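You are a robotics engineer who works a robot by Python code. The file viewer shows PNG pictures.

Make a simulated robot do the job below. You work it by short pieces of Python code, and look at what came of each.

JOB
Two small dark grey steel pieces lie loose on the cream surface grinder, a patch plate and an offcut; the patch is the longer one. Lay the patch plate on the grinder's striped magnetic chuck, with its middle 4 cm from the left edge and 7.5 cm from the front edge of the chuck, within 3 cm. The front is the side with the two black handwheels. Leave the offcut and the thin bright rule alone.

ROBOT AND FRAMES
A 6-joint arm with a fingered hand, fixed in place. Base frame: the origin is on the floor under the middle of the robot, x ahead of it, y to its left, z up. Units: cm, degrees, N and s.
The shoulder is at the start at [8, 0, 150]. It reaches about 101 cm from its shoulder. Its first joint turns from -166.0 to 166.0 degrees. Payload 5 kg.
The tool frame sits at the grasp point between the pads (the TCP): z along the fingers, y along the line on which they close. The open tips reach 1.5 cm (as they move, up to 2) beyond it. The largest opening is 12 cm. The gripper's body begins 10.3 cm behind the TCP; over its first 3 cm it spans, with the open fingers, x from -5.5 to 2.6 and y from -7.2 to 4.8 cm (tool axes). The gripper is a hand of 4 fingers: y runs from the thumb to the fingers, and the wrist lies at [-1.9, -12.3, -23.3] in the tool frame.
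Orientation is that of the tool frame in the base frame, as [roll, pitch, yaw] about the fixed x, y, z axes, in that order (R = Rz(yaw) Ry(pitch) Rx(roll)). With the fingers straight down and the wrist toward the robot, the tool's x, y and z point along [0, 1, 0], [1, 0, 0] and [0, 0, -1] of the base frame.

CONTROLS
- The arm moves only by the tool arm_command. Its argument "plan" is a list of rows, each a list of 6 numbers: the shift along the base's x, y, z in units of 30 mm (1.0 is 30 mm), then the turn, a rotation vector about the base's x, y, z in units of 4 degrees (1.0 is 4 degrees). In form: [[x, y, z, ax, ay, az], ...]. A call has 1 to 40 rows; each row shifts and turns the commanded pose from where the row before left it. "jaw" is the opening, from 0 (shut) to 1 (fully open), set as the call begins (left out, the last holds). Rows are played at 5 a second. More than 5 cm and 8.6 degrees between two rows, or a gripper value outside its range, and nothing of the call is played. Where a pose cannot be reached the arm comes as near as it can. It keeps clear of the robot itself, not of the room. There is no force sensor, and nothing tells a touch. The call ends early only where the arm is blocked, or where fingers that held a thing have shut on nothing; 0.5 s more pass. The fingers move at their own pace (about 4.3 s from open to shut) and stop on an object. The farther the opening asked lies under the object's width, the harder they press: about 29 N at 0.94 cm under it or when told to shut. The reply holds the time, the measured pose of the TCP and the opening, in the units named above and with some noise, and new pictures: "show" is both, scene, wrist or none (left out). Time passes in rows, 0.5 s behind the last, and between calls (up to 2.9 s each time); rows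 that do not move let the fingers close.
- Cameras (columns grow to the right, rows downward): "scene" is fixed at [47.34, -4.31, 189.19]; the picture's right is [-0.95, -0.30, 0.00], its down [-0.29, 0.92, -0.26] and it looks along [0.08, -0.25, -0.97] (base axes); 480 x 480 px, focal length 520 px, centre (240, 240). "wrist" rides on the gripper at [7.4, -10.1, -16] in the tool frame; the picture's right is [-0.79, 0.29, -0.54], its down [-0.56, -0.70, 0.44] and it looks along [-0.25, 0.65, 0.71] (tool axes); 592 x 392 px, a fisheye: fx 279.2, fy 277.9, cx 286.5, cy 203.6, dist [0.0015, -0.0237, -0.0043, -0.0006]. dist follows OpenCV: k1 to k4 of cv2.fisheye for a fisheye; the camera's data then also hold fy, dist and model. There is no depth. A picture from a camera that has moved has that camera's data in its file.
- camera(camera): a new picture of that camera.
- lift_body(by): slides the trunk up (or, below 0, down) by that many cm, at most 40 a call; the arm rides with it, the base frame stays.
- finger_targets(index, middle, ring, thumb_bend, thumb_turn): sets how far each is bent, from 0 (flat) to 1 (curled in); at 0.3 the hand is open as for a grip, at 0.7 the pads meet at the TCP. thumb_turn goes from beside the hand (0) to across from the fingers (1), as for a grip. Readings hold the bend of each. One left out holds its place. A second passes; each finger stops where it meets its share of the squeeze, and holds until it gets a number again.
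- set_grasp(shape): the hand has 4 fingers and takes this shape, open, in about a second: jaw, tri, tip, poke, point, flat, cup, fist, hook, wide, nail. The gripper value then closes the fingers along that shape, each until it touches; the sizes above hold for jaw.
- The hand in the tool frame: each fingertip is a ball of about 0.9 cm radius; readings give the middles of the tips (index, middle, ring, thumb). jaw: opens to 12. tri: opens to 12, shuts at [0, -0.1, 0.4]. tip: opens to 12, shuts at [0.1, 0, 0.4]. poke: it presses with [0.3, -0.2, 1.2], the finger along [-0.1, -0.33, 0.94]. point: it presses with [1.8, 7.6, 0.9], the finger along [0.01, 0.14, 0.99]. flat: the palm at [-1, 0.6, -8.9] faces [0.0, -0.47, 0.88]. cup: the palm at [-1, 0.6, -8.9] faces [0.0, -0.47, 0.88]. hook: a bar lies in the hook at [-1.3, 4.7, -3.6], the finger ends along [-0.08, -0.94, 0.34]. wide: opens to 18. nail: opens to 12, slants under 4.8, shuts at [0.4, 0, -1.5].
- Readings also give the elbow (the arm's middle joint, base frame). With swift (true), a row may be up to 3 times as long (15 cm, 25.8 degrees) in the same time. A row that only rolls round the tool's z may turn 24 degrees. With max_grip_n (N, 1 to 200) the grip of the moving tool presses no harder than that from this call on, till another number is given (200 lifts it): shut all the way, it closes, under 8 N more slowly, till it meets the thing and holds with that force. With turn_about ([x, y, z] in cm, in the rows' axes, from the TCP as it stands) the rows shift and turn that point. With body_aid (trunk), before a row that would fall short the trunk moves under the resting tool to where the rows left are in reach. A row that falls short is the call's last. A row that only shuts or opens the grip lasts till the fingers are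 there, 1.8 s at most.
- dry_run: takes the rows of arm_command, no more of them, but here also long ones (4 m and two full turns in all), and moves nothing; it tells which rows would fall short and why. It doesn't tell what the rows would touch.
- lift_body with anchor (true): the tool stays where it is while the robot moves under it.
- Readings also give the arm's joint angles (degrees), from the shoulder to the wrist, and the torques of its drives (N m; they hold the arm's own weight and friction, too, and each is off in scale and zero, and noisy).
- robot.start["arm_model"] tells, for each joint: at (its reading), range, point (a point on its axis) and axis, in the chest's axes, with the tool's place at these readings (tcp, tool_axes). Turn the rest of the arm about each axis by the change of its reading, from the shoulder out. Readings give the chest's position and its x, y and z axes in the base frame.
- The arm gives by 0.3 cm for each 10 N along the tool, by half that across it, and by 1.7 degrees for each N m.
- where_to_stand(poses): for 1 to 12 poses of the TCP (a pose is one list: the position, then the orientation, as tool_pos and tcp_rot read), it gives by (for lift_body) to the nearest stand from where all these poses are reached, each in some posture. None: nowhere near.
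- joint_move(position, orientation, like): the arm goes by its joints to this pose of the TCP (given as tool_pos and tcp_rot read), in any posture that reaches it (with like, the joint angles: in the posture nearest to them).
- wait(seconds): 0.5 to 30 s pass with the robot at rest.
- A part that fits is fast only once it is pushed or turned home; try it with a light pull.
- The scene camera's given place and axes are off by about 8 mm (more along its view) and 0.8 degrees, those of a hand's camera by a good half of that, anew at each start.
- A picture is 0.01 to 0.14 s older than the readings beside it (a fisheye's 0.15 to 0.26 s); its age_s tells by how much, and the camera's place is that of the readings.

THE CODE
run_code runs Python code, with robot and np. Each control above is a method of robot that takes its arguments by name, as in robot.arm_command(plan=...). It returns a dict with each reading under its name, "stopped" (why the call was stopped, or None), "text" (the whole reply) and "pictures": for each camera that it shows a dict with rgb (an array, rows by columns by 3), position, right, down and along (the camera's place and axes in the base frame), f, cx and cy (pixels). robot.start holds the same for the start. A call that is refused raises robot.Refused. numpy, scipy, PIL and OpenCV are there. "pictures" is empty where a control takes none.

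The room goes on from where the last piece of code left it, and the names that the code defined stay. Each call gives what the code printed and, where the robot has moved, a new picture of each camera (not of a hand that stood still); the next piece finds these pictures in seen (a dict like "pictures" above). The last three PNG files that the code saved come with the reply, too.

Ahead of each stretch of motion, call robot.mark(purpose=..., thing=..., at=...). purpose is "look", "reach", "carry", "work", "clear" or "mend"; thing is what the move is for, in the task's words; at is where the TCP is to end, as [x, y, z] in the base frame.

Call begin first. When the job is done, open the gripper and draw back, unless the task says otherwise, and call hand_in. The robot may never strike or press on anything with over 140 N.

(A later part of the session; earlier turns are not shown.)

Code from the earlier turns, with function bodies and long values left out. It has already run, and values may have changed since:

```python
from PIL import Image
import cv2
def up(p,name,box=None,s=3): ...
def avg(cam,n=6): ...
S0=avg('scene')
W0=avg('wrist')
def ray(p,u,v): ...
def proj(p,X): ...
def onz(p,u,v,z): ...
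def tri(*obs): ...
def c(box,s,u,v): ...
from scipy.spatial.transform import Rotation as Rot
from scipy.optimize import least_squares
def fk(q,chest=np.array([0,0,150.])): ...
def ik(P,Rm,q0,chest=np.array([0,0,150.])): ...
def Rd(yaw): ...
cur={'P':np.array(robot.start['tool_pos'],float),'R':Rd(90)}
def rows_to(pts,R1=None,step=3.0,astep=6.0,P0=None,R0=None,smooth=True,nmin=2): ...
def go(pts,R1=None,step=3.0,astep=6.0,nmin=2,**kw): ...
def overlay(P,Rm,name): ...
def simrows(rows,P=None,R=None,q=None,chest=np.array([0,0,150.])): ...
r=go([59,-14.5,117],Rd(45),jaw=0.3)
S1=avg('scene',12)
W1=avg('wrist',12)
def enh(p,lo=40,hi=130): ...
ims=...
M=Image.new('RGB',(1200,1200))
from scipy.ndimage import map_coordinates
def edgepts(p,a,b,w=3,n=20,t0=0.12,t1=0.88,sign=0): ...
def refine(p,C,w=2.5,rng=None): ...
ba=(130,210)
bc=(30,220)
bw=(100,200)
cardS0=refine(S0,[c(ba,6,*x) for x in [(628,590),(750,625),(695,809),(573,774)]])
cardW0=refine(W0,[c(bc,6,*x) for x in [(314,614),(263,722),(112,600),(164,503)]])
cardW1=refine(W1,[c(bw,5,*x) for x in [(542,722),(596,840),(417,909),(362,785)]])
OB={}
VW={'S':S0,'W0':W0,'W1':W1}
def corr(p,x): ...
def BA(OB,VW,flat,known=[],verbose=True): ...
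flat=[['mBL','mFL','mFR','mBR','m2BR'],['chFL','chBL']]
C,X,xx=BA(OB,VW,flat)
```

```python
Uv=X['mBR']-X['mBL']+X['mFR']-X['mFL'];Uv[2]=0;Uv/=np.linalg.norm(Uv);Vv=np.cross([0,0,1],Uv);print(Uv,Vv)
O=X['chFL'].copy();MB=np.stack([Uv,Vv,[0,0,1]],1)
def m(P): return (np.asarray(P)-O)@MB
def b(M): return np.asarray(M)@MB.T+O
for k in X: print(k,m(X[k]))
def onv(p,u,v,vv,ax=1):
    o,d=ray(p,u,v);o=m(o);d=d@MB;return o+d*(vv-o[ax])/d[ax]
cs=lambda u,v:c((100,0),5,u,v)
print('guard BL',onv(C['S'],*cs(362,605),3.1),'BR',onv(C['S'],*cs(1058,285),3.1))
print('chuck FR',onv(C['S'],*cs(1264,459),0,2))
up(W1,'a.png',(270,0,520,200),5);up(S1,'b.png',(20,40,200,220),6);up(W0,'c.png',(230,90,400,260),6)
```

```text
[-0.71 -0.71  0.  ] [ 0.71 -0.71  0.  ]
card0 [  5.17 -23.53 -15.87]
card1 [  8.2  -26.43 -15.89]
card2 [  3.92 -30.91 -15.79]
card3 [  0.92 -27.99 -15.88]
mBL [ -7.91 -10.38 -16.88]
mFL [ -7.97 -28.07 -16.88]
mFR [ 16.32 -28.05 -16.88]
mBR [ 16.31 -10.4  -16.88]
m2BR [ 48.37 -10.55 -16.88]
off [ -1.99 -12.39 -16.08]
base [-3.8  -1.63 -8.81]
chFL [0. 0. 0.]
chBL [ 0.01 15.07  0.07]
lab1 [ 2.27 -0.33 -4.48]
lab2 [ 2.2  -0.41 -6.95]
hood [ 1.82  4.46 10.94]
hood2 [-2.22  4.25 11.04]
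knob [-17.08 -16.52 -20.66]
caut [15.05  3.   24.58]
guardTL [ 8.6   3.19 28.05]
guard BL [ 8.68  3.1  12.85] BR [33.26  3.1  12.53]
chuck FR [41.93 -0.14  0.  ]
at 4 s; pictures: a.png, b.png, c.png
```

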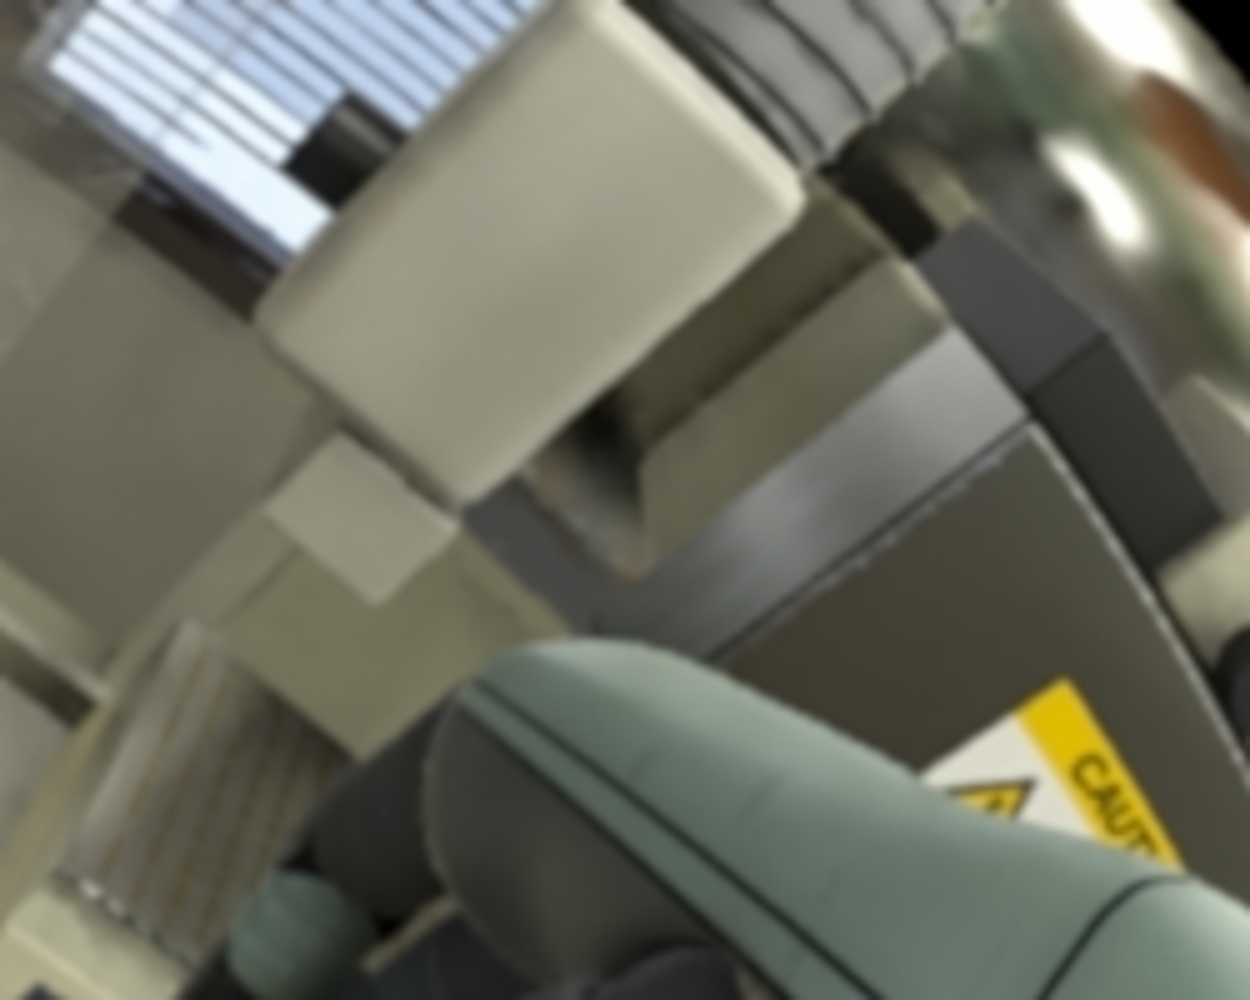

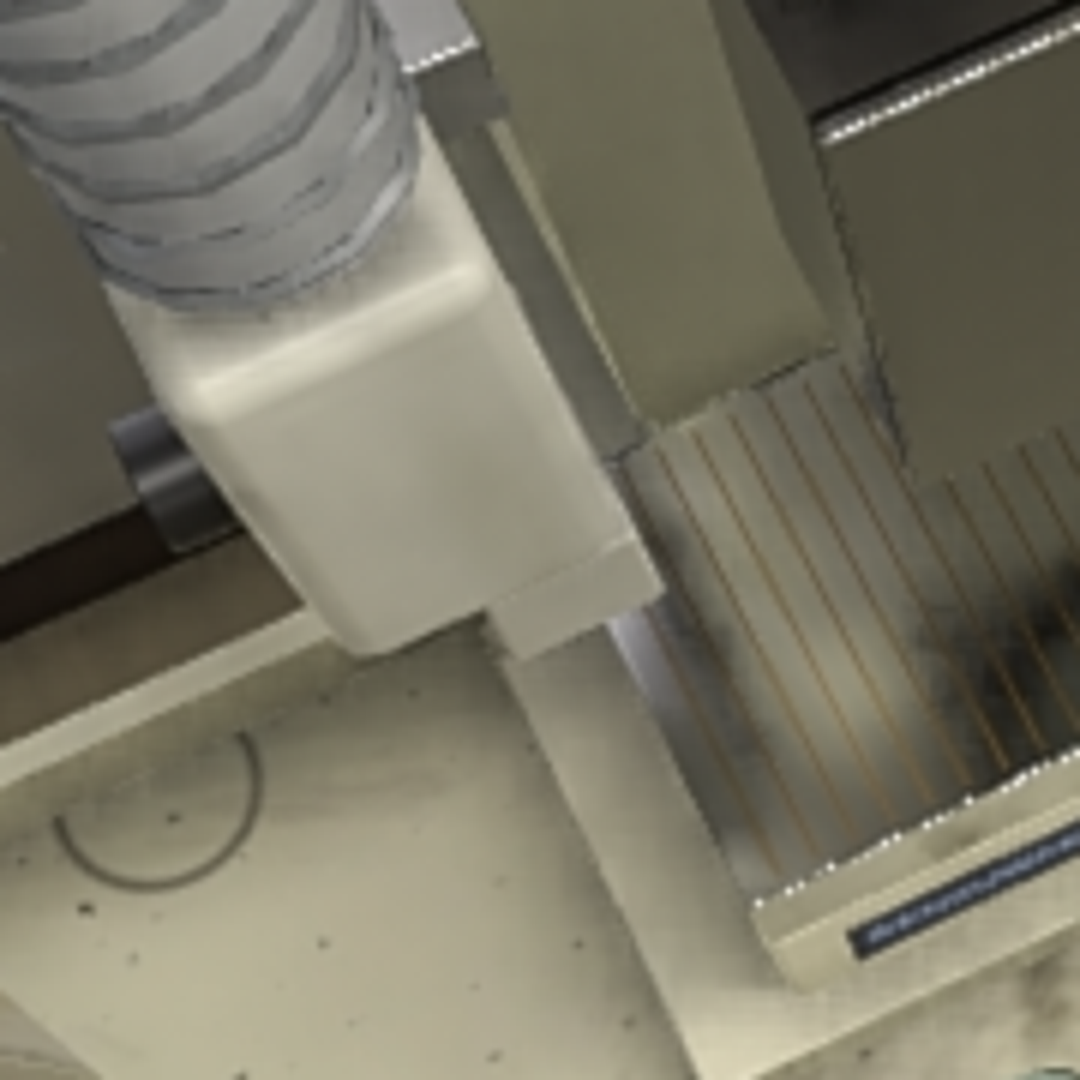

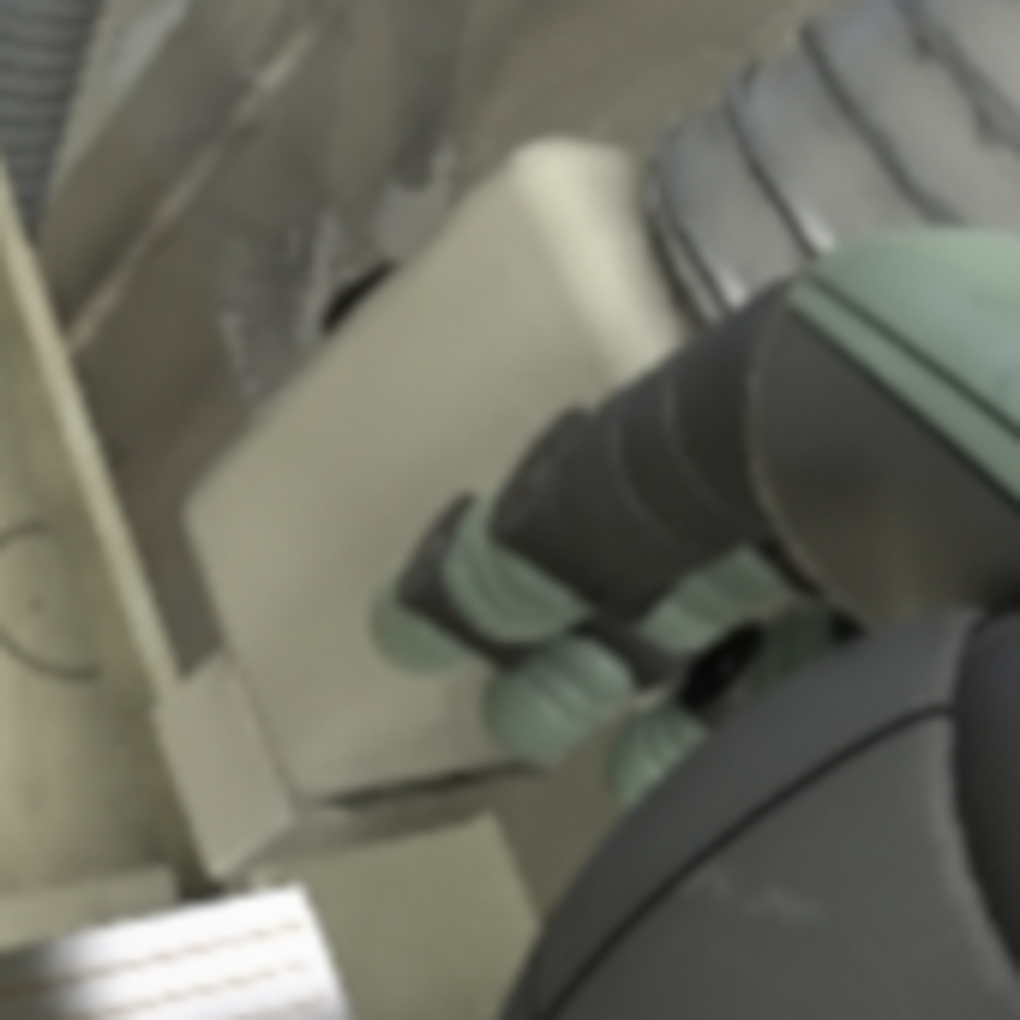

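```python
def Rt(yaw,tilt=0,side=0):
    # tilt>0 lowers the wrist toward tool -y; side>0 leans the hand toward tool +x
    return Rd(yaw)@Rot.from_euler('y',-side,degrees=True).as_matrix()@Rot.from_euler('x',-tilt,degrees=True).as_matrix()
q1=r['joint angles']
wv=np.array([-1.9,-12.3,-23.3])
for P,ori in [([50.6,-12,88],(90,0,0)),([50.6,-12,88],(90,10,0)),([50.6,-12,88],(90,20,0)),([50.6,-12,88],(90,0,45)),([50.6,-12,88],(90,0,-45)),([50.6,-12,88],(90,0,25)),([50.6,-12,88],(90,0,-25)),([50.6,-12,88],(0,20,0)),([50.6,-12,88],(-90,20,0)),([75.6,-36.1,105],(45,20,0)),([75.6,-36.1,105],(135,0,45)),([75.6,-36.1,105],(90,0,35)),([75.6,-36.1,105],(0,0,-35)),([75.6,-36.1,105],(-45,0,-45))]:
    R=Rt(*ori);q,cs_=ik(np.array(P),R,q1);e=Rot.from_matrix(R).as_euler('xyz',degrees=True)
    print(P,ori,'wrist',P+R@wv,'q',q.round(),round(cs_,2),'elbow',fk(q)[2][3]);print('   ',robot.where_to_stand(poses=[list(P)+list(e)])['text'].replace('\n',' | '))
```

```text
[50.6, -12, 88] (90, 0, 0) wrist [ 38.3 -13.9 111.3] q [ 25.  -6.   0. 107.  16. -67. -27.] 0.0 elbow [  7.3    0.33 109.11]
    by: 0.0
[50.6, -12, 88] (90, 10, 0) wrist [ 34.44 -13.9  108.81] q [ 28. -11.   0. 107.  25. -55. -35.] 0.0 elbow [  4.19   2.02 109.33]
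    by: 0.0
[50.6, -12, 88] (90, 20, 0) wrist [ 31.07 -13.9  105.69] q [ 31. -15.   0. 105.  39. -44. -48.] 0.0 elbow [  2.01   3.63 109.71]
    by: 0.0
[50.6, -12, 88] (90, 0, 45) wrist [ 38.3    3.13 105.82] q [ -6. -10.   0. 101. -47. -58.   4.] 0.0 elbow [  4.44  -0.34 109.26]
    by: 0.0
[50.6, -12, 88] (90, 0, -45) wrist [ 38.3  -29.82 103.13] q [ 45.   7.   0.  77.  56. -85. -34.] 0.0 elbow [ 14.45  -6.35 110.13]
    by: -10.0
[50.6, -12, 88] (90, 0, 25) wrist [ 38.3   -3.87 109.92] q [  7. -11.   0. 108. -18. -57. -12.] 0.0 elbow [  4.39   0.48 109.27]
    by: 0.0
[50.6, -12, 88] (90, 0, -25) wrist [ 38.3  -23.57 108.31] q [ 38.   1.   0.  94.  41. -78. -32.] 0.0 elbow [ 11.33  -2.59 109.33]
    by: 0.0
[50.6, -12, 88] (0, 20, 0) wrist [ 48.7    7.53 105.69] q [-10.   5.   0.  85. -57. -99.  96.] 0.0 elbow [ 15.25   1.36 109.78]
    by: 0.0
[50.6, -12, 88] (-90, 20, 0) wrist [ 70.13 -10.1  105.69] q [   9.   50.    0.   12.   -9. -116.  171.] 1.01 elbow [ 41.04  -5.32 126.53]
    by: None
[75.6, -36.1, 105] (45, 20, 0) wrist [ 60.45 -23.64 122.69] q [ 24.  30.   0.  76. -22. -53.  25.] 0.0 elbow [ 29.71  -9.8  116.78]
    by: -10.0
[75.6, -36.1, 105] (135, 0, 45) wrist [ 56.2  -34.1  122.82] q [  35.   33.    0.   72.   35.  -61. -101.] 0.0 elbow [ 28.61 -14.57 117.84]
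    by: -20.0
[75.6, -36.1, 105] (90, 0, 35) wrist [ 63.3  -24.29 125.18] q [ 24.  35.   0.  71. -12. -59. -34.] 0.0 elbow [ 32.5  -10.77 119.1 ]
    by: -20.0
[75.6, -36.1, 105] (0, 0, -35) wrist [ 60.68 -23.8  123.  ] q [ 24.  31.   0.  76. -24. -63.  80.] 0.0 elbow [ 29.96  -9.92 116.97]
    by: -10.0
[75.6, -36.1, 105] (-45, 0, -45) wrist [ 71.7  -14.8  120.13] q [ 13.  45.   0.  46. -55. -81. 142.] 0.0 elbow [ 38.54  -7.08 123.77]
    by: -30.0
at 4 s; pictures: scene, wrist
```

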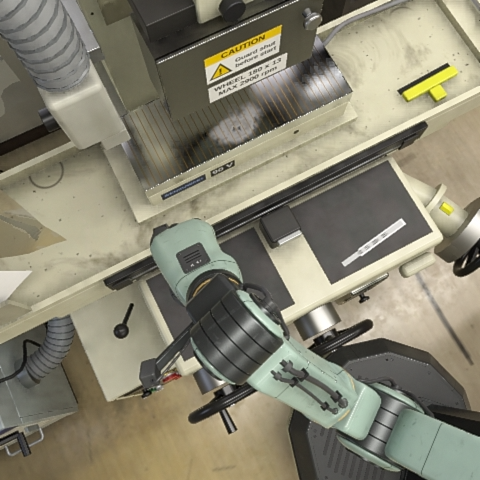

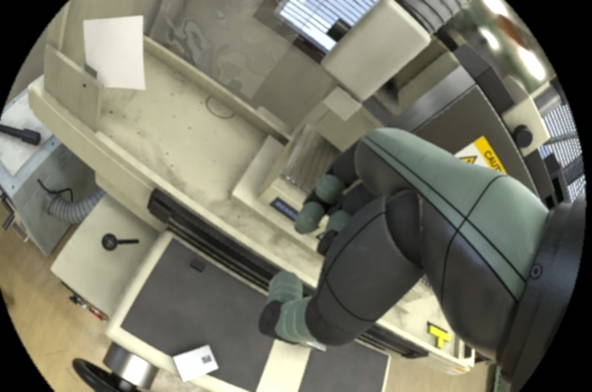

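```python
def intool(p,P,R):
    q=dict(p);q['position']=R.T@(p['position']-np.array(P))
    for k in['right','down','along']:q[k]=R.T@p[k]
    return q
T0=intool(C['S'],[64.7,-30.23,130.18],Rd(89.9));T1=intool(C['S'],[59.09,-14.53,117.01],Rd(44.9))
T0['rgb']=S0['rgb'];T1['rgb']=S1['rgb']
for a,bb in [((783,333),(440,632)),((833,198),(502,605)),((964,175),(527,652)),((917,305),(461,682))]:
    print(tri((T0,*c((0,0),5,*a)),(T1,*c((0,0),2.5,*bb))))
# sphere model of the hand in the tool frame
HS=[]
for x in np.linspace(-3.9,1.0,4):
    for t in np.linspace(0,1,8):
        HS.append([x,3.2-8.2*t,-10.0-4.6*t,1.7]);HS.append([x,2.2-8.2*t,-8.8-4.0*t,1.7])
ax=np.array([0,.6,.8]);e1=np.array([1,0,0]);e2=np.cross(ax,e1)
for s_,rr in [(9,4.3),(7,4.3),(4.5,4.5)]:
    for a in np.arange(0,6.28,.5): HS.append(list(wv+ax*s_+(rr-1)*(np.cos(a)*e1+np.sin(a)*e2))+[1])
HS.append(list(wv)+[6.0]);HS.append([7.7,-10.8,-16.8,2.4])
for t in np.linspace(0,1,5):HS.append(list(np.array([7.7,-10.8,-16.8])*(1-t)+t*np.array([1.5,-9.5,-19.5]))+[1.2])
for x in[0.8,-1.4,-3.6]:HS+= [[x,4.9,-7.5,1.3],[x,5.5,-5.3,1.1]]
HS+=[[0.5,-5.5,-9,2.2],[0.3,-5.5,-6,1.5],[0.3,-5,-3.5,1.2]]
HS=np.array(HS)
def drawHS(T,name,box,s=5):
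    im=np.array(Image.fromarray(T['rgb']).crop(box).resize(((box[2]-box[0])*s,(box[3]-box[1])*s),Image.BICUBIC));mk=np.zeros(im.shape[:2],np.uint8)
    for h in HS:
        u=(proj(T,h[:3])+.5-box[:2])*s;d=(h[:3]-T['position'])@T['along'];cv2.circle(mk,(int(u[0]),int(u[1])),int(h[3]*520/d*s),255,-1)
    cv2.drawContours(im,cv2.findContours(mk,cv2.RETR_LIST,cv2.CHAIN_APPROX_NONE)[0],-1,(255,0,0),2);Image.fromarray(im).save(name)
drawHS(T0,'a.png',(90,0,350,180));drawHS(T1,'b.png',(120,200,320,410))
```

```text
(array([  0.13,   0.3 , -13.56]), [np.float64(0.1), np.float64(0.1)])
(array([ -3.05,   0.2 , -13.74]), [np.float64(0.22), np.float64(0.22)])
(array([ -3.  ,  -2.88, -15.84]), [np.float64(0.2), np.float64(0.2)])
(array([  0.26,  -2.95, -16.21]), [np.float64(0.09), np.float64(0.09)])
at 4 s; pictures: a.png, b.png
```

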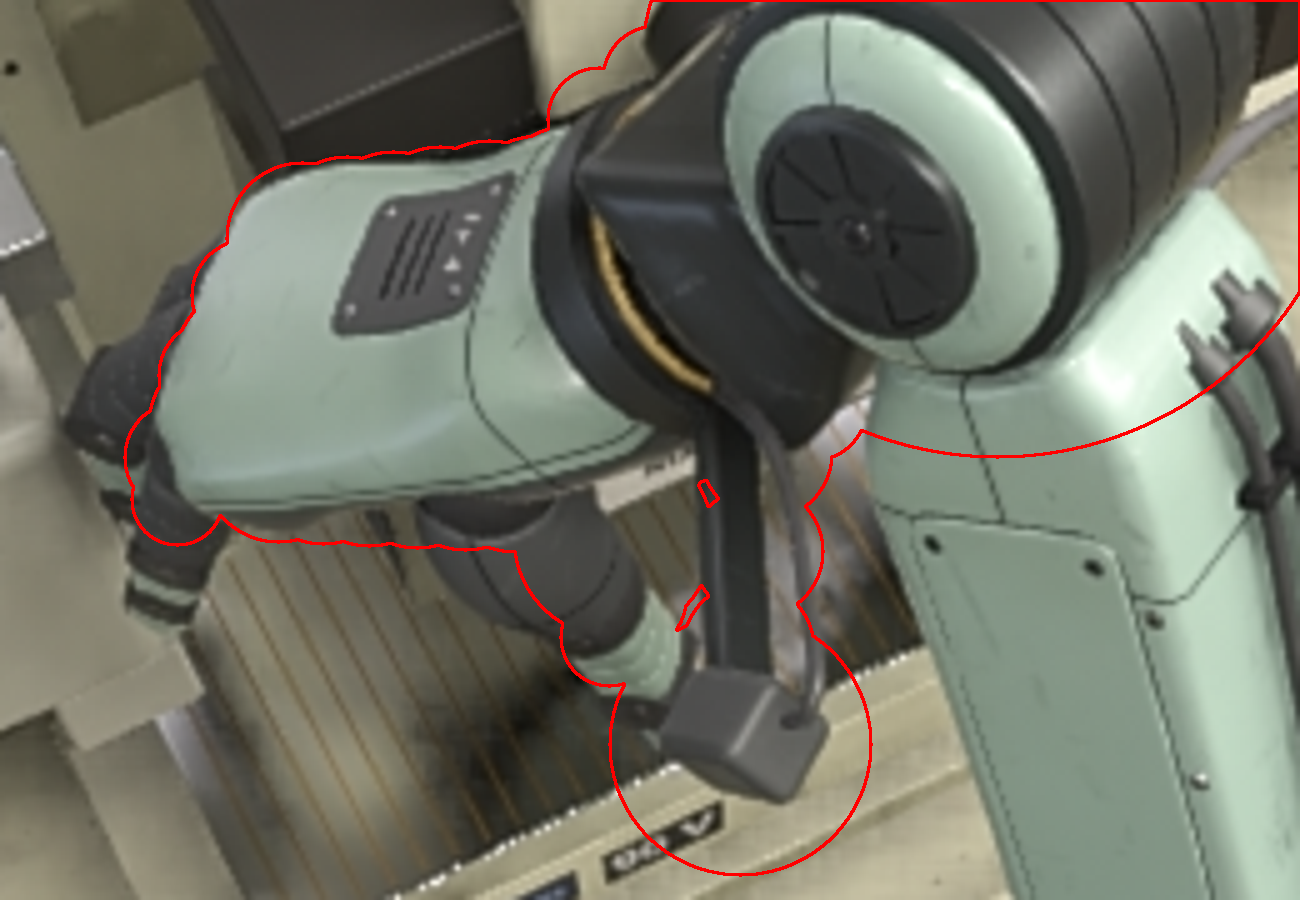

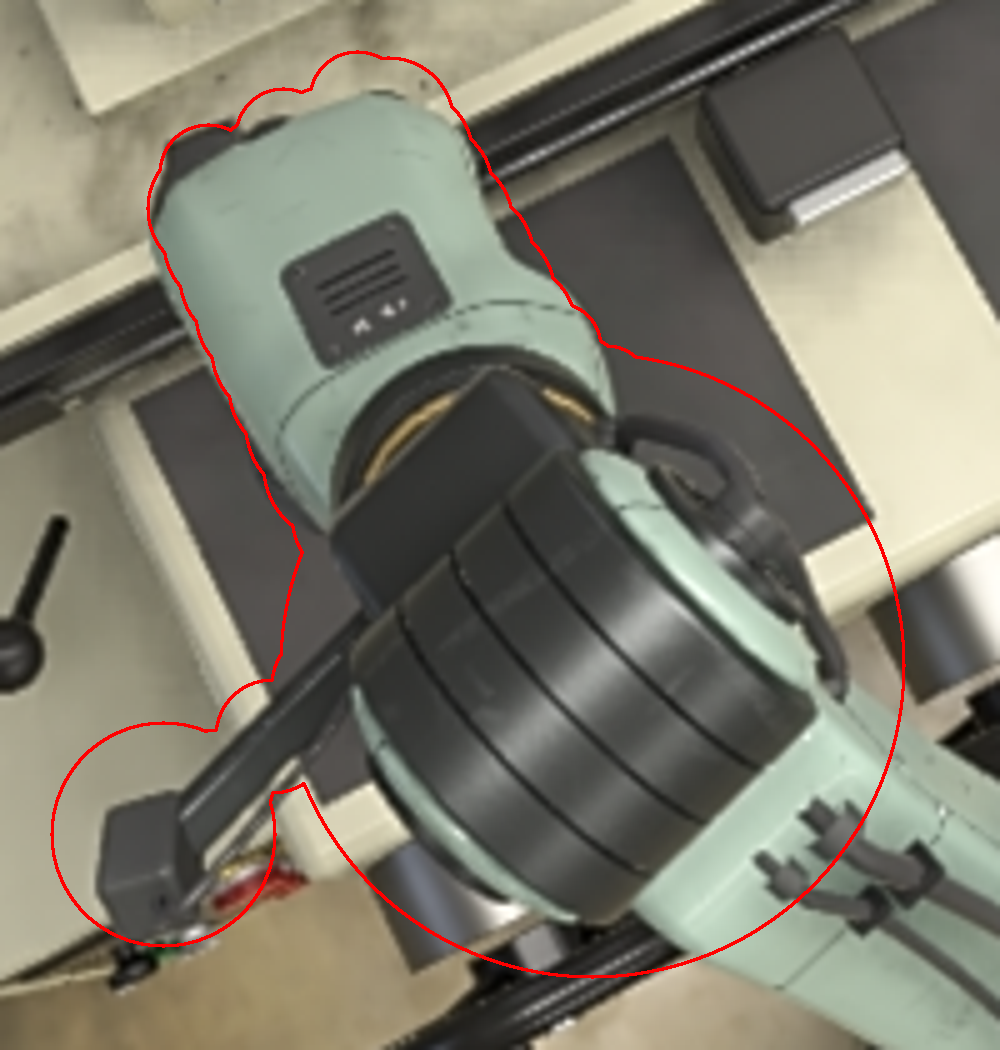

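```python
BOX={'hood':([-7.5,4.2,10.9],[1.9,13,45]),'guard':([8.5,3.0,12.6],[33.4,14,45]),'wheel':([14,5,8],[28,9,13]),'back':([-3,15,-5],[45,30,40]),'chuck':([0,0,-9],[42,15,0]),'table':([-40,-10.5,-17],[75,17,-6.5]),'mat':([-9.5,-29.5,-25],[50,-10,-16.88]),'box':([17,-17,-17],[24,-10,-10])}
def clr(P,R,skip=()):
    Q=m(P+HS[:,:3]@R.T);o={}
    for k,(lo,hi) in BOX.items():
        if k in skip: continue
        d=np.maximum(np.array(lo)-Q,Q-np.array(hi));dd=np.linalg.norm(np.maximum(d,0),axis=1)+np.minimum(d.max(1),0)-HS[:,3];o[k]=dd.min()
    k=min(o,key=o.get);return round(o[k],1),k
pin=np.array([0.4,0,-1.5])
for tv in[7.5,6.7]:
  print('v',tv)
  for side in[-55,-45,-35,-25,-15,0,25,35,45,55]:
    print(side,' '.join('%d:%.1f%s'%(y,*(lambda t:(t[0],t[1][0]))(clr(b([4,tv,0.9])-Rt(y,0,side)@pin,Rt(y,0,side)))) for y in[-30,-15,0,15,30,45,60,75,90,105,120,135]))
```

```text
v 7.5
-55 -30:-1.3c -15:-1.3c 0:-1.3c 15:-1.3c 30:-1.3c 45:-1.3c 60:-3.4g 75:-7.2w 90:-5.2g 105:-9.0b 120:-13.1b 135:-9.3b
-45 -30:-0.3c -15:-0.3c 0:-0.3c 15:-0.3c 30:-0.3c 45:-1.0w 60:-3.0g 75:-8.1g 90:-8.1g 105:-7.1b 120:-11.8b 135:-11.5b
-35 -30:-0.2h -15:0.6c 0:0.6c 15:0.3g 30:-0.4w 45:-1.5w 60:-3.0g 75:-7.1g 90:-10.8g 105:-6.2g 120:-9.2b 135:-12.9b
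-25 -30:-3.0h -15:-0.4h 0:0.9g 15:0.1g 30:-0.7g 45:-1.5g 60:-3.4g 75:-5.5g 90:-9.8g 105:-8.9g 120:-6.2b 135:-9.8b
-15 -30:-2.7h -15:-3.0h 0:-0.5h 15:-0.2g 30:-0.9g 45:-1.4g 60:-3.2g 75:-4.7g 90:-7.4g 105:-11.2g 120:-8.1g 135:-6.4b
0 -30:-4.3h -15:-3.2h 0:-2.7h 15:-2.0h 30:-1.1h 45:-1.5g 60:-2.5g 75:-3.4g 90:-4.4g 105:-6.3g 120:-9.5g 135:-10.2g
25 -30:-5.4h -15:-5.2h 0:-4.9h 15:-3.4h 30:-2.8h 45:-2.3h 60:-2.2h 75:-1.8h 90:-1.6h 105:-2.0g 120:-2.5g 135:-4.2g
35 -30:-4.6h -15:-4.9h 0:-4.8h 15:-3.7h 30:-3.3h 45:-2.5h 60:-2.3h 75:-1.9h 90:-1.8h 105:-1.7h 120:-1.7g 135:-2.2g
45 -30:-2.8h -15:-4.0h 0:-4.0h 15:-3.8h 30:-3.1h 45:-2.6h 60:-2.3h 75:-2.1h 90:-1.7h 105:-1.7h 120:-1.3h 135:-1.2h
55 -30:-3.2b -15:-2.5h 0:-2.7h 15:-2.7h 30:-2.4h 45:-2.0h 60:-1.6h 75:-1.2h 90:-0.9h 105:-0.5h 120:-0.1h 135:0.3h
v 6.7
-55 -30:-1.3c -15:-1.3c 0:-1.3c 15:-1.3c 30:-1.3c 45:-1.3c 60:-2.6g 75:-6.7w 90:-4.9g 105:-8.2b 120:-13.1b 135:-10.1b
-45 -30:-0.3c -15:-0.3c 0:-0.3c 15:-0.3c 30:-0.3c 45:-0.6w 60:-2.2g 75:-7.6g 90:-8.1g 105:-6.3b 120:-11.0b 135:-12.3b
-35 -30:0.6h -15:0.6c 0:0.6c 15:0.6g 30:-0.0w 45:-1.2w 60:-2.6g 75:-6.3g 90:-10.8g 105:-7.0g 120:-8.4b 135:-12.1b
-25 -30:-2.2h -15:0.4h 0:1.1g 15:0.4g 30:-0.5g 45:-1.5g 60:-2.9g 75:-4.7g 90:-9.0g 105:-9.7g 120:-6.3g 135:-9.0b
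-15 -30:-2.7h -15:-2.2h 0:0.1h 15:0.0g 30:-0.6g 45:-1.4g 60:-2.4g 75:-4.2g 90:-6.6g 105:-10.4g 120:-8.9g 135:-6.5g
0 -30:-3.5h -15:-2.8h 0:-1.9h 15:-1.4h 30:-0.9h 45:-1.5g 60:-2.3g 75:-3.1g 90:-4.0g 105:-5.7g 120:-8.7g 135:-11.0g
25 -30:-4.7h -15:-5.0h 0:-4.7h 15:-3.1h 30:-2.7h 45:-2.2h 60:-1.8h 75:-1.6h 90:-1.5h 105:-1.6g 120:-2.1g 135:-3.7g
35 -30:-5.2h -15:-5.2h 0:-4.8h 15:-3.6h 30:-2.8h 45:-2.5h 60:-2.0h 75:-1.9h 90:-1.7h 105:-1.7h 120:-1.7h 135:-1.7g
45 -30:-3.4h -15:-4.0h 0:-4.0h 15:-3.5h 30:-3.0h 45:-2.6h 60:-2.1h 75:-1.7h 90:-1.7h 105:-1.2h 120:-1.1h 135:-0.6h
55 -30:-2.4b -15:-2.7h 0:-2.7h 15:-2.7h 30:-2.4h 45:-1.6h 60:-1.2h 75:-0.9h 90:-0.5h 105:-0.2h 120:0.2h 135:0.8h
at 4 s; pictures: none, as the robot has not moved
```

```python
Rg=Rt(90.5,0,-30)
pc=np.mean([X['card%d'%i] for i in range(4)],0);print(pc)
Ppre=np.array([pc[0],pc[1],95.0])-Rg@pin;print(Ppre)
rows=rows_to(Ppre,Rg)[0]
def pathclr(rows,skip=()):
    P=cur['P'].copy();R=cur['R'];o=[]
    for r_ in rows:
        P=P+3*np.array(r_[:3]);R=Rot.from_rotvec(4*np.array(r_[3:]),degrees=True).as_matrix()@R;t=clr(P,R,skip);o.append('%.1f%s'%(t[0],t[1][:2]))
    return ' '.join(o)
rows2=rows+[[0,0,-1,0,0,0]]*2
print(pathclr(rows2));print(simrows(rows2,q=q1).round());print(robot.dry_run(plan=rows2)['text'])
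```

```text
[ 50.65 -11.94  89.37]
[ 50.65 -11.54  93.5 ]
16.5gu 16.7gu 16.9gu 17.2gu 15.5ta 13.1ta 10.8ta 8.9ta 7.6ta 7.0ta 7.1ta 7.1ta 7.2ma 6.8ma 3.8ma 0.8ma
[[  10.   23.    0.  124.  -21. -113.   20.]
 [  11.   21.    0.  124.  -18. -111.   20.]
 [  13.   18.    0.  125.  -13. -109.   19.]
 [  16.   15.    0.  125.   -7. -106.   18.]
 [  19.   12.    0.  125.   -1. -102.   16.]
 [  22.    9.    0.  124.    7.  -98.   12.]
 [  26.    6.    0.  122.   14.  -94.    7.]
 [  29.    4.    0.  119.   21.  -90.    1.]
 [  32.    2.    0.  115.   28.  -88.   -5.]
 [  35.    2.    0.  111.   33.  -87.  -12.]
 [  37.    2.    0.  107.   38.  -86.  -17.]
 [  38.    2.    0.  103.   41.  -86.  -22.]
 [  39.    2.    0.  101.   43.  -87.  -25.]
 [  39.    2.    0.  100.   44.  -87.  -26.]
 [  39.    2.    0.   95.   44.  -83.  -30.]
 [  39.    2.    0.   90.   45.  -79.  -33.]]
every row is in reach
fingertips at the last pose, as now bent (base frame): [[53.4, -12.0, 88.9], [50.3, -15.3, 91.6], [49.9, -17.7, 91.5], [47.9, -12.1, 89.0]]
at 4 s; pictures: scene, wrist
```

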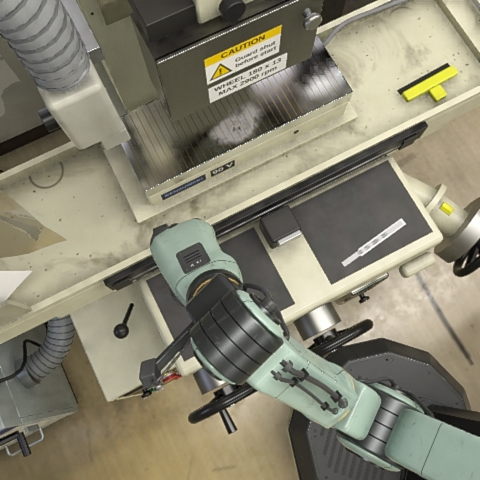

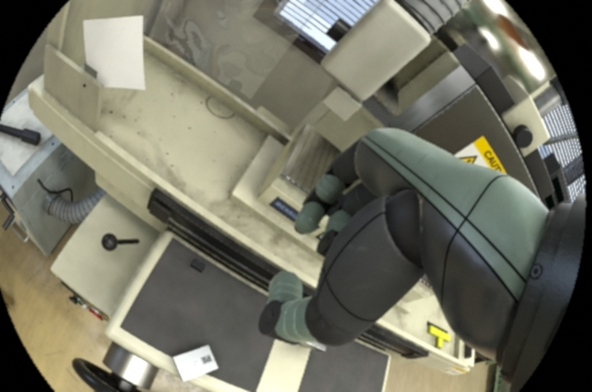

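```python
robot.mark(purpose="reach",thing="patch plate",at=Ppre.round(1).tolist())
r=go(Ppre,Rg,jaw=0.44)
S2=avg('scene');W2=avg('wrist',10);r2=r
up(W2,'w.png',None,2.5);up(W2,'a.png',(170,190,350,370),6);up(S2,'s.png',(150,200,350,400),5)
```

```text
time_s: 6.9
tool_pos: [50.72, -11.41, 93.47]
tcp_rot: [180.0, -29.9, 90.5]
gripper_width: 5.23
shape: nail
bend: [0.59, 0.93, 0.95, 0.41, 1.0]
fingertips: [[0.17, 3.59, -1.01], [-1.15, -0.37, -5.52], [-3.25, -0.86, -6.58], [0.16, -3.66, -1.22]]
joint angles: [39.2, 2.1, 0.0, 99.8, 43.8, -86.5, -26.1]
joint torques: [0.34, 13.04, -0.22, 11.96, 1.42, 0.25, -0.12]
elbow: [12.11, -3.32, 109.5]
joints allow a turn about the tool's z of: [100.0, -70.0]
trunk travel left (down, up): [-77.9, 6.1]
chest position: [-0.07, -0.06, 149.92]
chest axes: [[1.0, 0.0, 0.0001], [0.0, 1.0, 0.0], [-0.0001, 0.0, 1.0]]
at 7 s; pictures: scene, wrist, w.png, a.png, s.png
```

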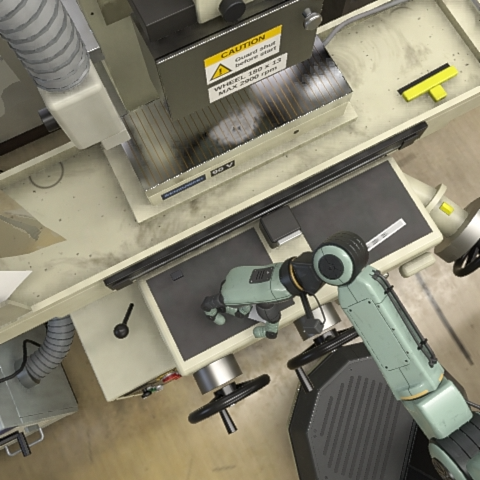

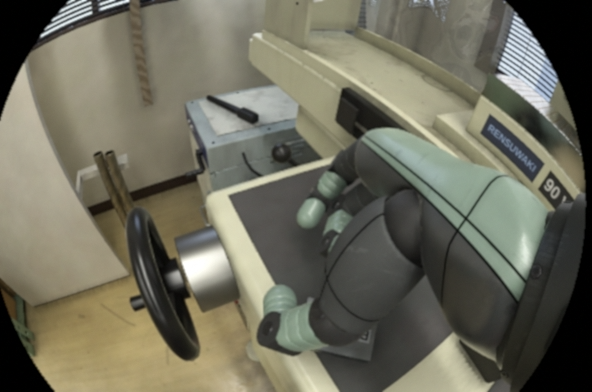

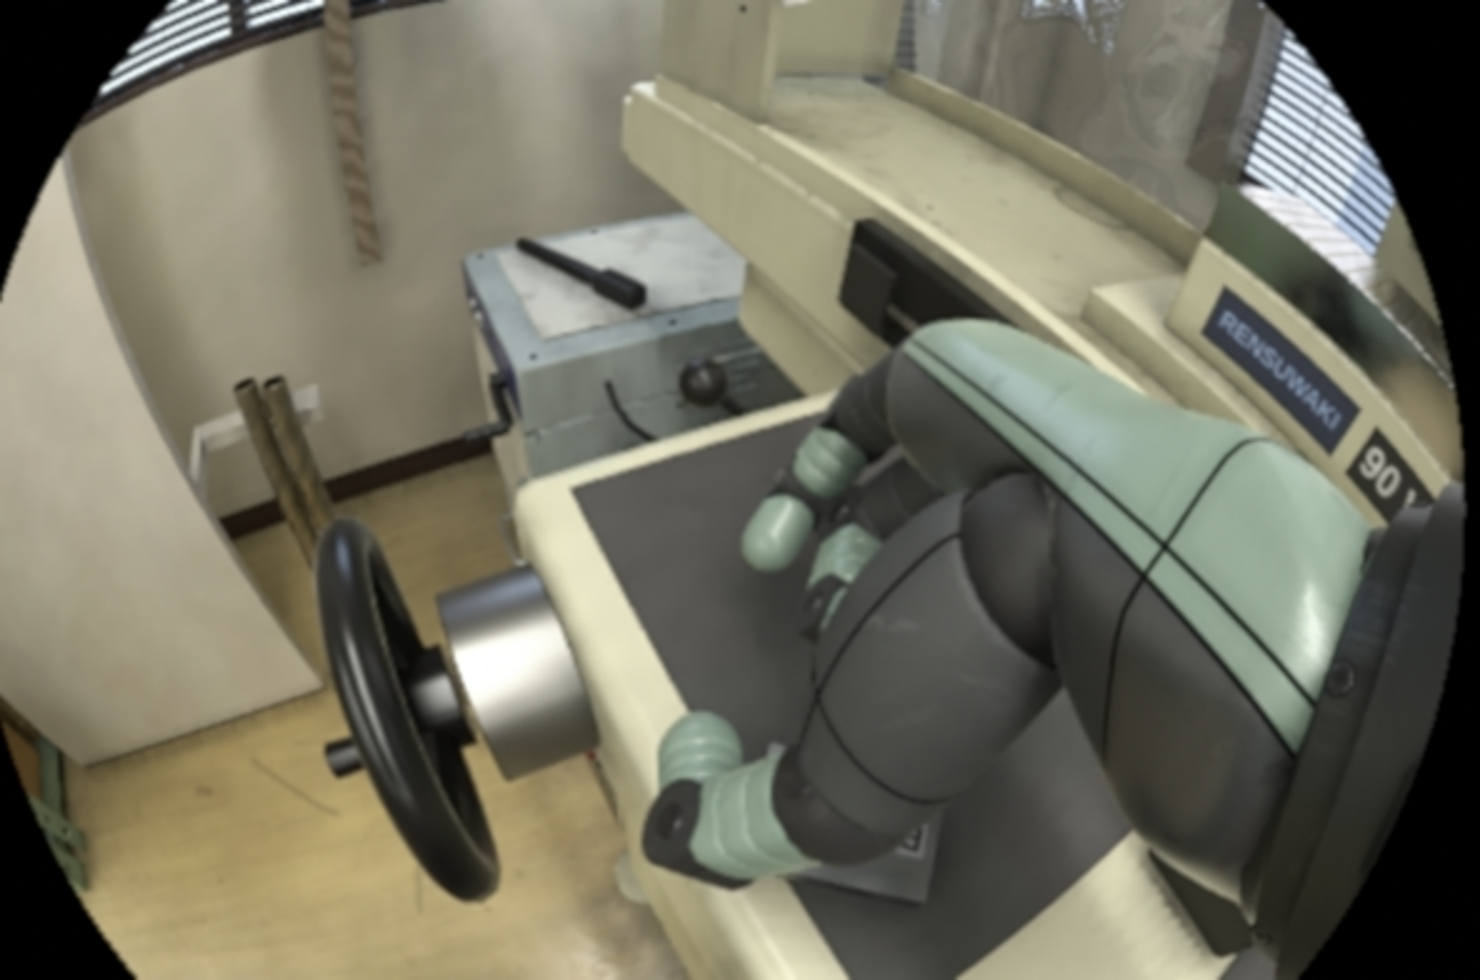

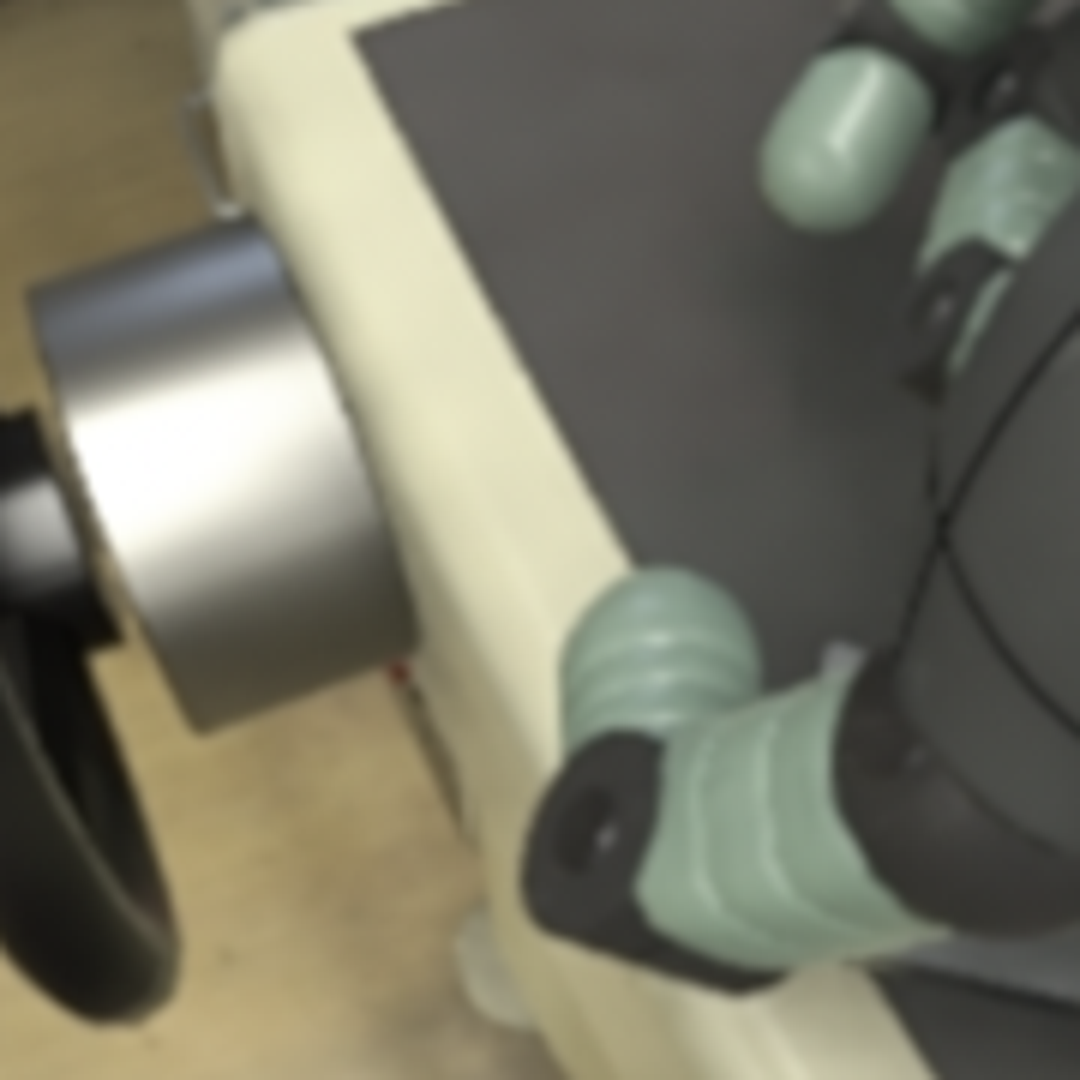

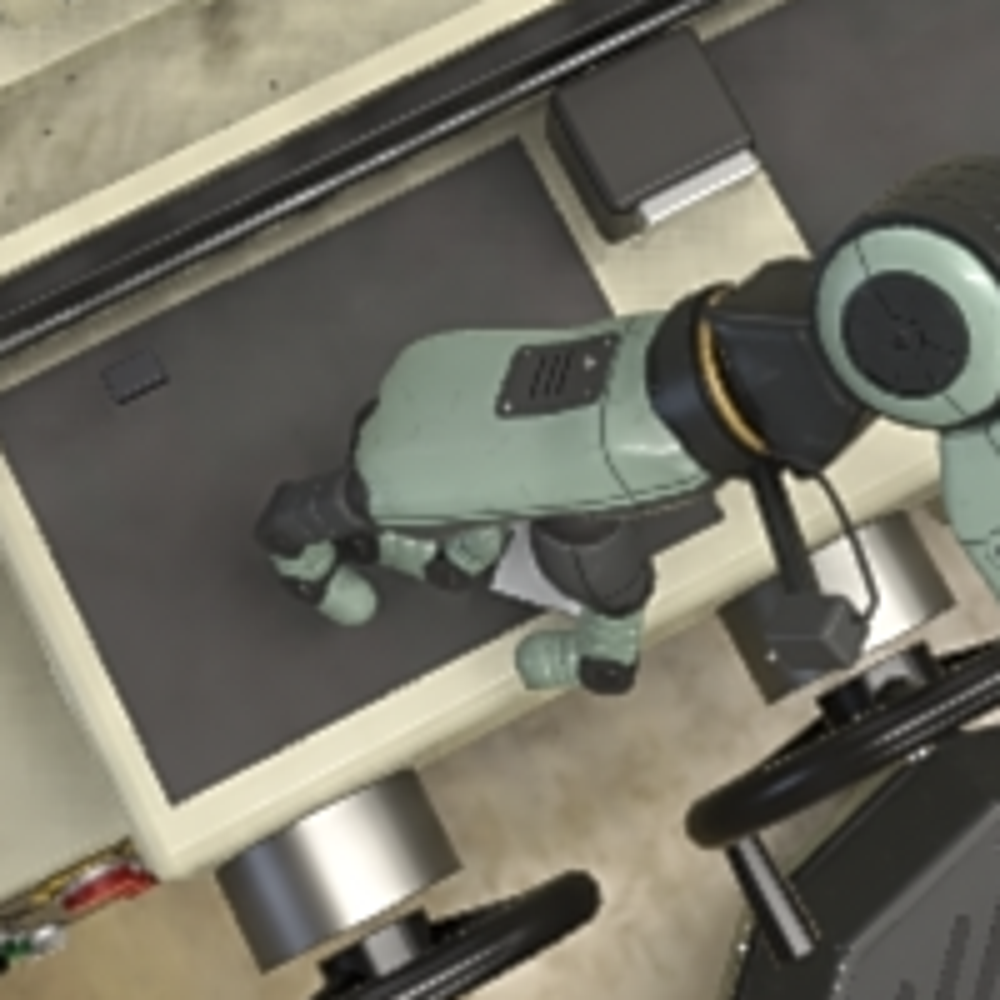

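```python
W2c=corr(W2,xx[6:12])
for k in ['card0','card1','card2','card3','mFL','mFR','mBR','lab1','lab2','chFL','base']: print(k,(proj(W2c,X[k])+.5)*2.5)
P2=np.array(r2['tool_pos']);R2=Rot.from_euler('xyz',r2['tcp_rot'],degrees=True).as_matrix()
for t in r2['fingertips']:
    Pt=P2+R2@t;print(Pt,(proj(C['S'],Pt)+.5-[150,200])*5,(proj(W2c,Pt)+.5)*2.5)
up(enh(W2,30,160),'a.png',(270,270,410,392),8);up(S2,'b.png',(225,280,305,350),12)
```

```text
card0 [829.11 692.97]
card1 [802.94 801.64]
card2 [619.66 746.31]
card3 [661.68 645.49]
mFL [575.49 496.24]
mFR [ 878.9  1033.09]
mBR [1202.04  765.42]
lab1 [1229.64  298.41]
lab2 [1207.77  337.99]
chFL [1229.79  195.29]
base [1097.63  300.73]
[ 54.31 -11.73  94.43] [354.47 596.43] [772.55 547.37]
[ 50.38 -15.16  97.68] [484.57 528.71] [889.79 624.67]
[ 49.91 -17.51  97.55] [516.4  470.93] [978.15 669.49]
[ 47.06 -11.91  94.61] [543.96 651.27] [705.08 758.29]
at 7 s; pictures: a.png, b.png
```

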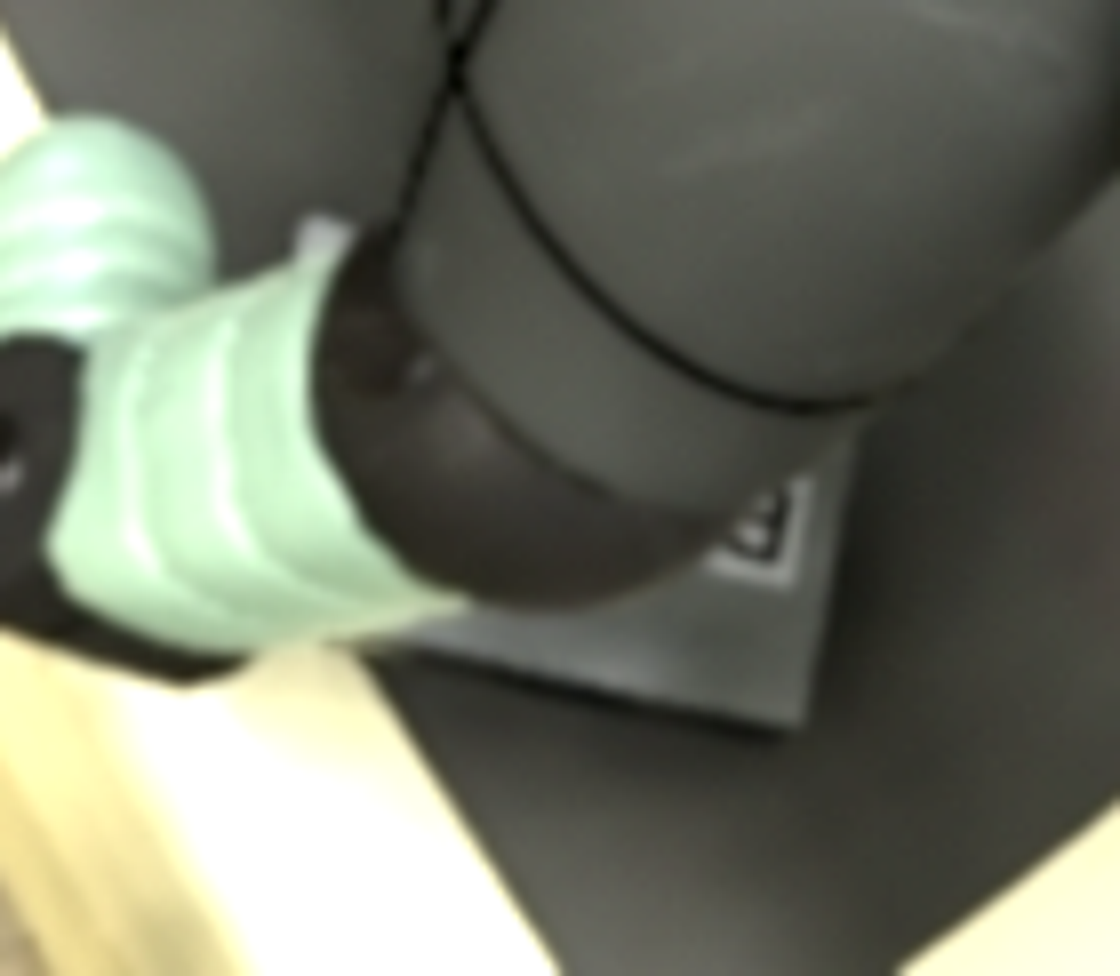

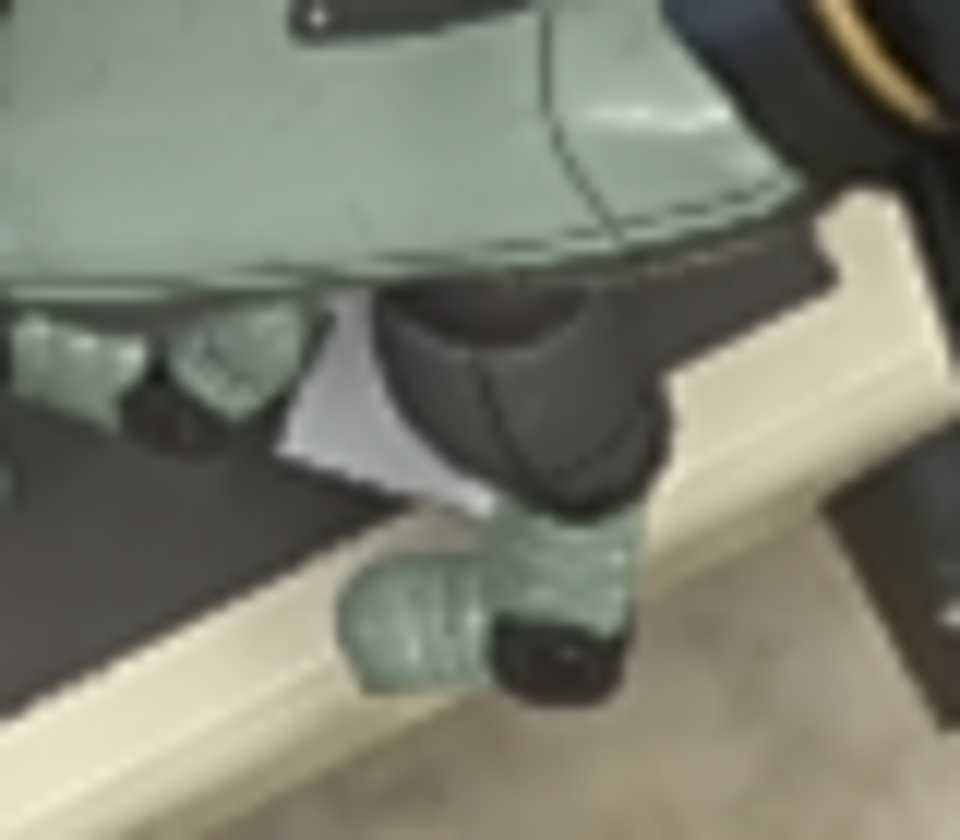

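```python
VW['W2']=W2
OB['mFL']['W2']=c((170,190),6,352,36)
OB['lab1']['W2']=c((0,0),2.5,1225,286);OB['lab2']['W2']=c((0,0),2.5,1199,333)
OB['n3']={'S':c((225,280),12,275,453),'W2':c((270,270),8,308,212)}
tipI=P2+R2@r2['fingertips'][0];tipT=P2+R2@r2['fingertips'][3]
known=[('S',tipI,c((150,200),5,352,601),0.7),('S',tipT,c((225,280),12,400,622),0.7),('W2',tipI,c((170,190),6,826,168),1.5),('W2',tipT,c((170,190),6,661,667),1.5)]
C,X,xx=BA(OB,VW,flat+[['card0','card1','card2','card3','n3']],known)
zt=X['n3'][2]
n1=onz(C['W2'],*c((270,270),8,803,724),zt);e1_=onz(C['W2'],*c((270,270),8,410,638),zt);e0_=onz(C['W2'],*c((270,270),8,860,432),zt)
s2_=onz(C['S'],*c((225,280),12,490,518),zt);s0_=onz(C['S'],*c((225,280),12,335,315),zt)
print(n1,e1_,e0_,X['n3'],s2_,s0_,(n1+X['n3'])/2,np.linalg.norm(n1-X['n3']))
print('bottom edge',onz(C['W2'],*c((270,270),8,600,702),X['mFL'][2]))
W2b=avg('wrist',4);print(np.abs(W2b['rgb'].astype(float)-W2['rgb'])[290:380,290:390].max())
```

```text
[ 0.07 -0.09 -1.89 -0.87 -0.56  0.03 -0.06 -0.   -0.24  0.09  0.08 -0.04] 40.96676998339443
card0 [ 52.85 -14.88  90.01] [0.08 0.09 0.19] [0.06 0.32 0.18]
card1 [ 48.69 -14.97  90.01] [0.09 0.09 0.19] [0.2  0.39 0.16]
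card2 [48.55 -8.81 90.02] [0.08 0.09 0.19] [0.28 0.22 0.2 ]
card3 [52.72 -8.76 90.01] [0.08 0.08 0.19] [0.1  0.1  0.15]
mBL [ 71.37 -15.    88.84] [0.1  0.1  0.16] [0.05 0.44 0.39]
mFL [58.94 -2.46 88.82] [0.09 0.08 0.15] [0.2  0.38 0.31 0.21]
mFR [ 41.81 -19.55  88.84] [0.1  0.11 0.17] [0.15 0.18]
mBR [ 54.23 -32.01  88.83] [0.12 0.11 0.17] [0.19 0.2 ]
m2BR [ 31.52 -54.37  88.83] [0.21 0.18 0.17] [0.04 0.06]
off [ 65.74 -17.73  89.76] [0.1  0.1  0.29] [0.25 0.13 0.12]
base [ 74.57 -24.07  96.99] [0.12 0.11 0.23] [0.42 0.16 0.2 ]
chFL [ 72.98 -27.92 105.77] [0.13 0.11 0.24] [0.66 0.63 1.18]
chBL [ 83.63 -38.59 105.84] [0.21 0.18 0.24] [0.7  1.61]
lab1 [ 71.11 -29.22 101.48] [0.1  0.1  0.15] [0.4  0.49 0.5  0.32]
lab2 [ 71.26 -29.23  98.57] [0.1  0.1  0.15] [0.24 0.13 0.69 0.5 ]
hood [ 74.79 -32.38 116.67] [0.11 0.11 0.16] [0.33 0.14 0.27]
hood2 [ 77.5  -29.38 116.79] [0.11 0.13 0.17] [0.04 0.04]
knob [73.48 -4.2  85.32] [0.16 0.1  0.41] [0.55 0.49 0.1 ]
caut [ 64.31 -40.65 130.28] [0.11 0.12 0.15] [0.71 0.23 0.28]
guardTL [ 69.   -36.25 133.77] [0.11 0.13 0.15] [0.47 0.43]
n3 [ 49.98 -13.76  90.04] [0.09 0.07 0.19] [1.23 0.37]
[ 45.95 -19.89  90.04] [ 45.9  -15.88  90.04] [ 49.18 -19.91  90.04] [ 49.98 -13.76  90.04] [ 46.2  -13.96  90.04] [ 49.54 -16.33  90.04] [ 47.96 -16.82  90.04] 7.336445624780444
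bottom edge [ 46.03 -18.1   88.82]
9.0
at 7 s; pictures: none, as the robot has not moved
```

```python
O=X['chFL'].copy()
TS=intool(C['S'],P2,R2);TW=intool(C['W2'],P2,R2)
print('mid DIP pin',tri((TS,*c((225,280),12,178,428)),(TW,*c((170,190),6,940,308))))
print('mid PIP pin',tri((TS,*c((150,200),5,362,553)),(TW,*c((170,190),6,1006,82))))
print('thumb IP pin',tri((TS,*c((225,280),12,565,662)),(TW,*c((170,190),6,590,828))))
up(S2,'a.png',(195,280,285,345),13);up(W2,'b.png',(285,160,375,275),10)
```

```text
mid DIP pin (array([-0.24,  0.42, -3.66]), [np.float64(0.24), np.float64(0.24)])
mid PIP pin (array([-0.11,  3.7 , -3.91]), [np.float64(0.32), np.float64(0.32)])
thumb IP pin (array([ 0.94, -6.08, -2.33]), [np.float64(0.17), np.float64(0.17)])
at 7 s; pictures: a.png, b.png
```

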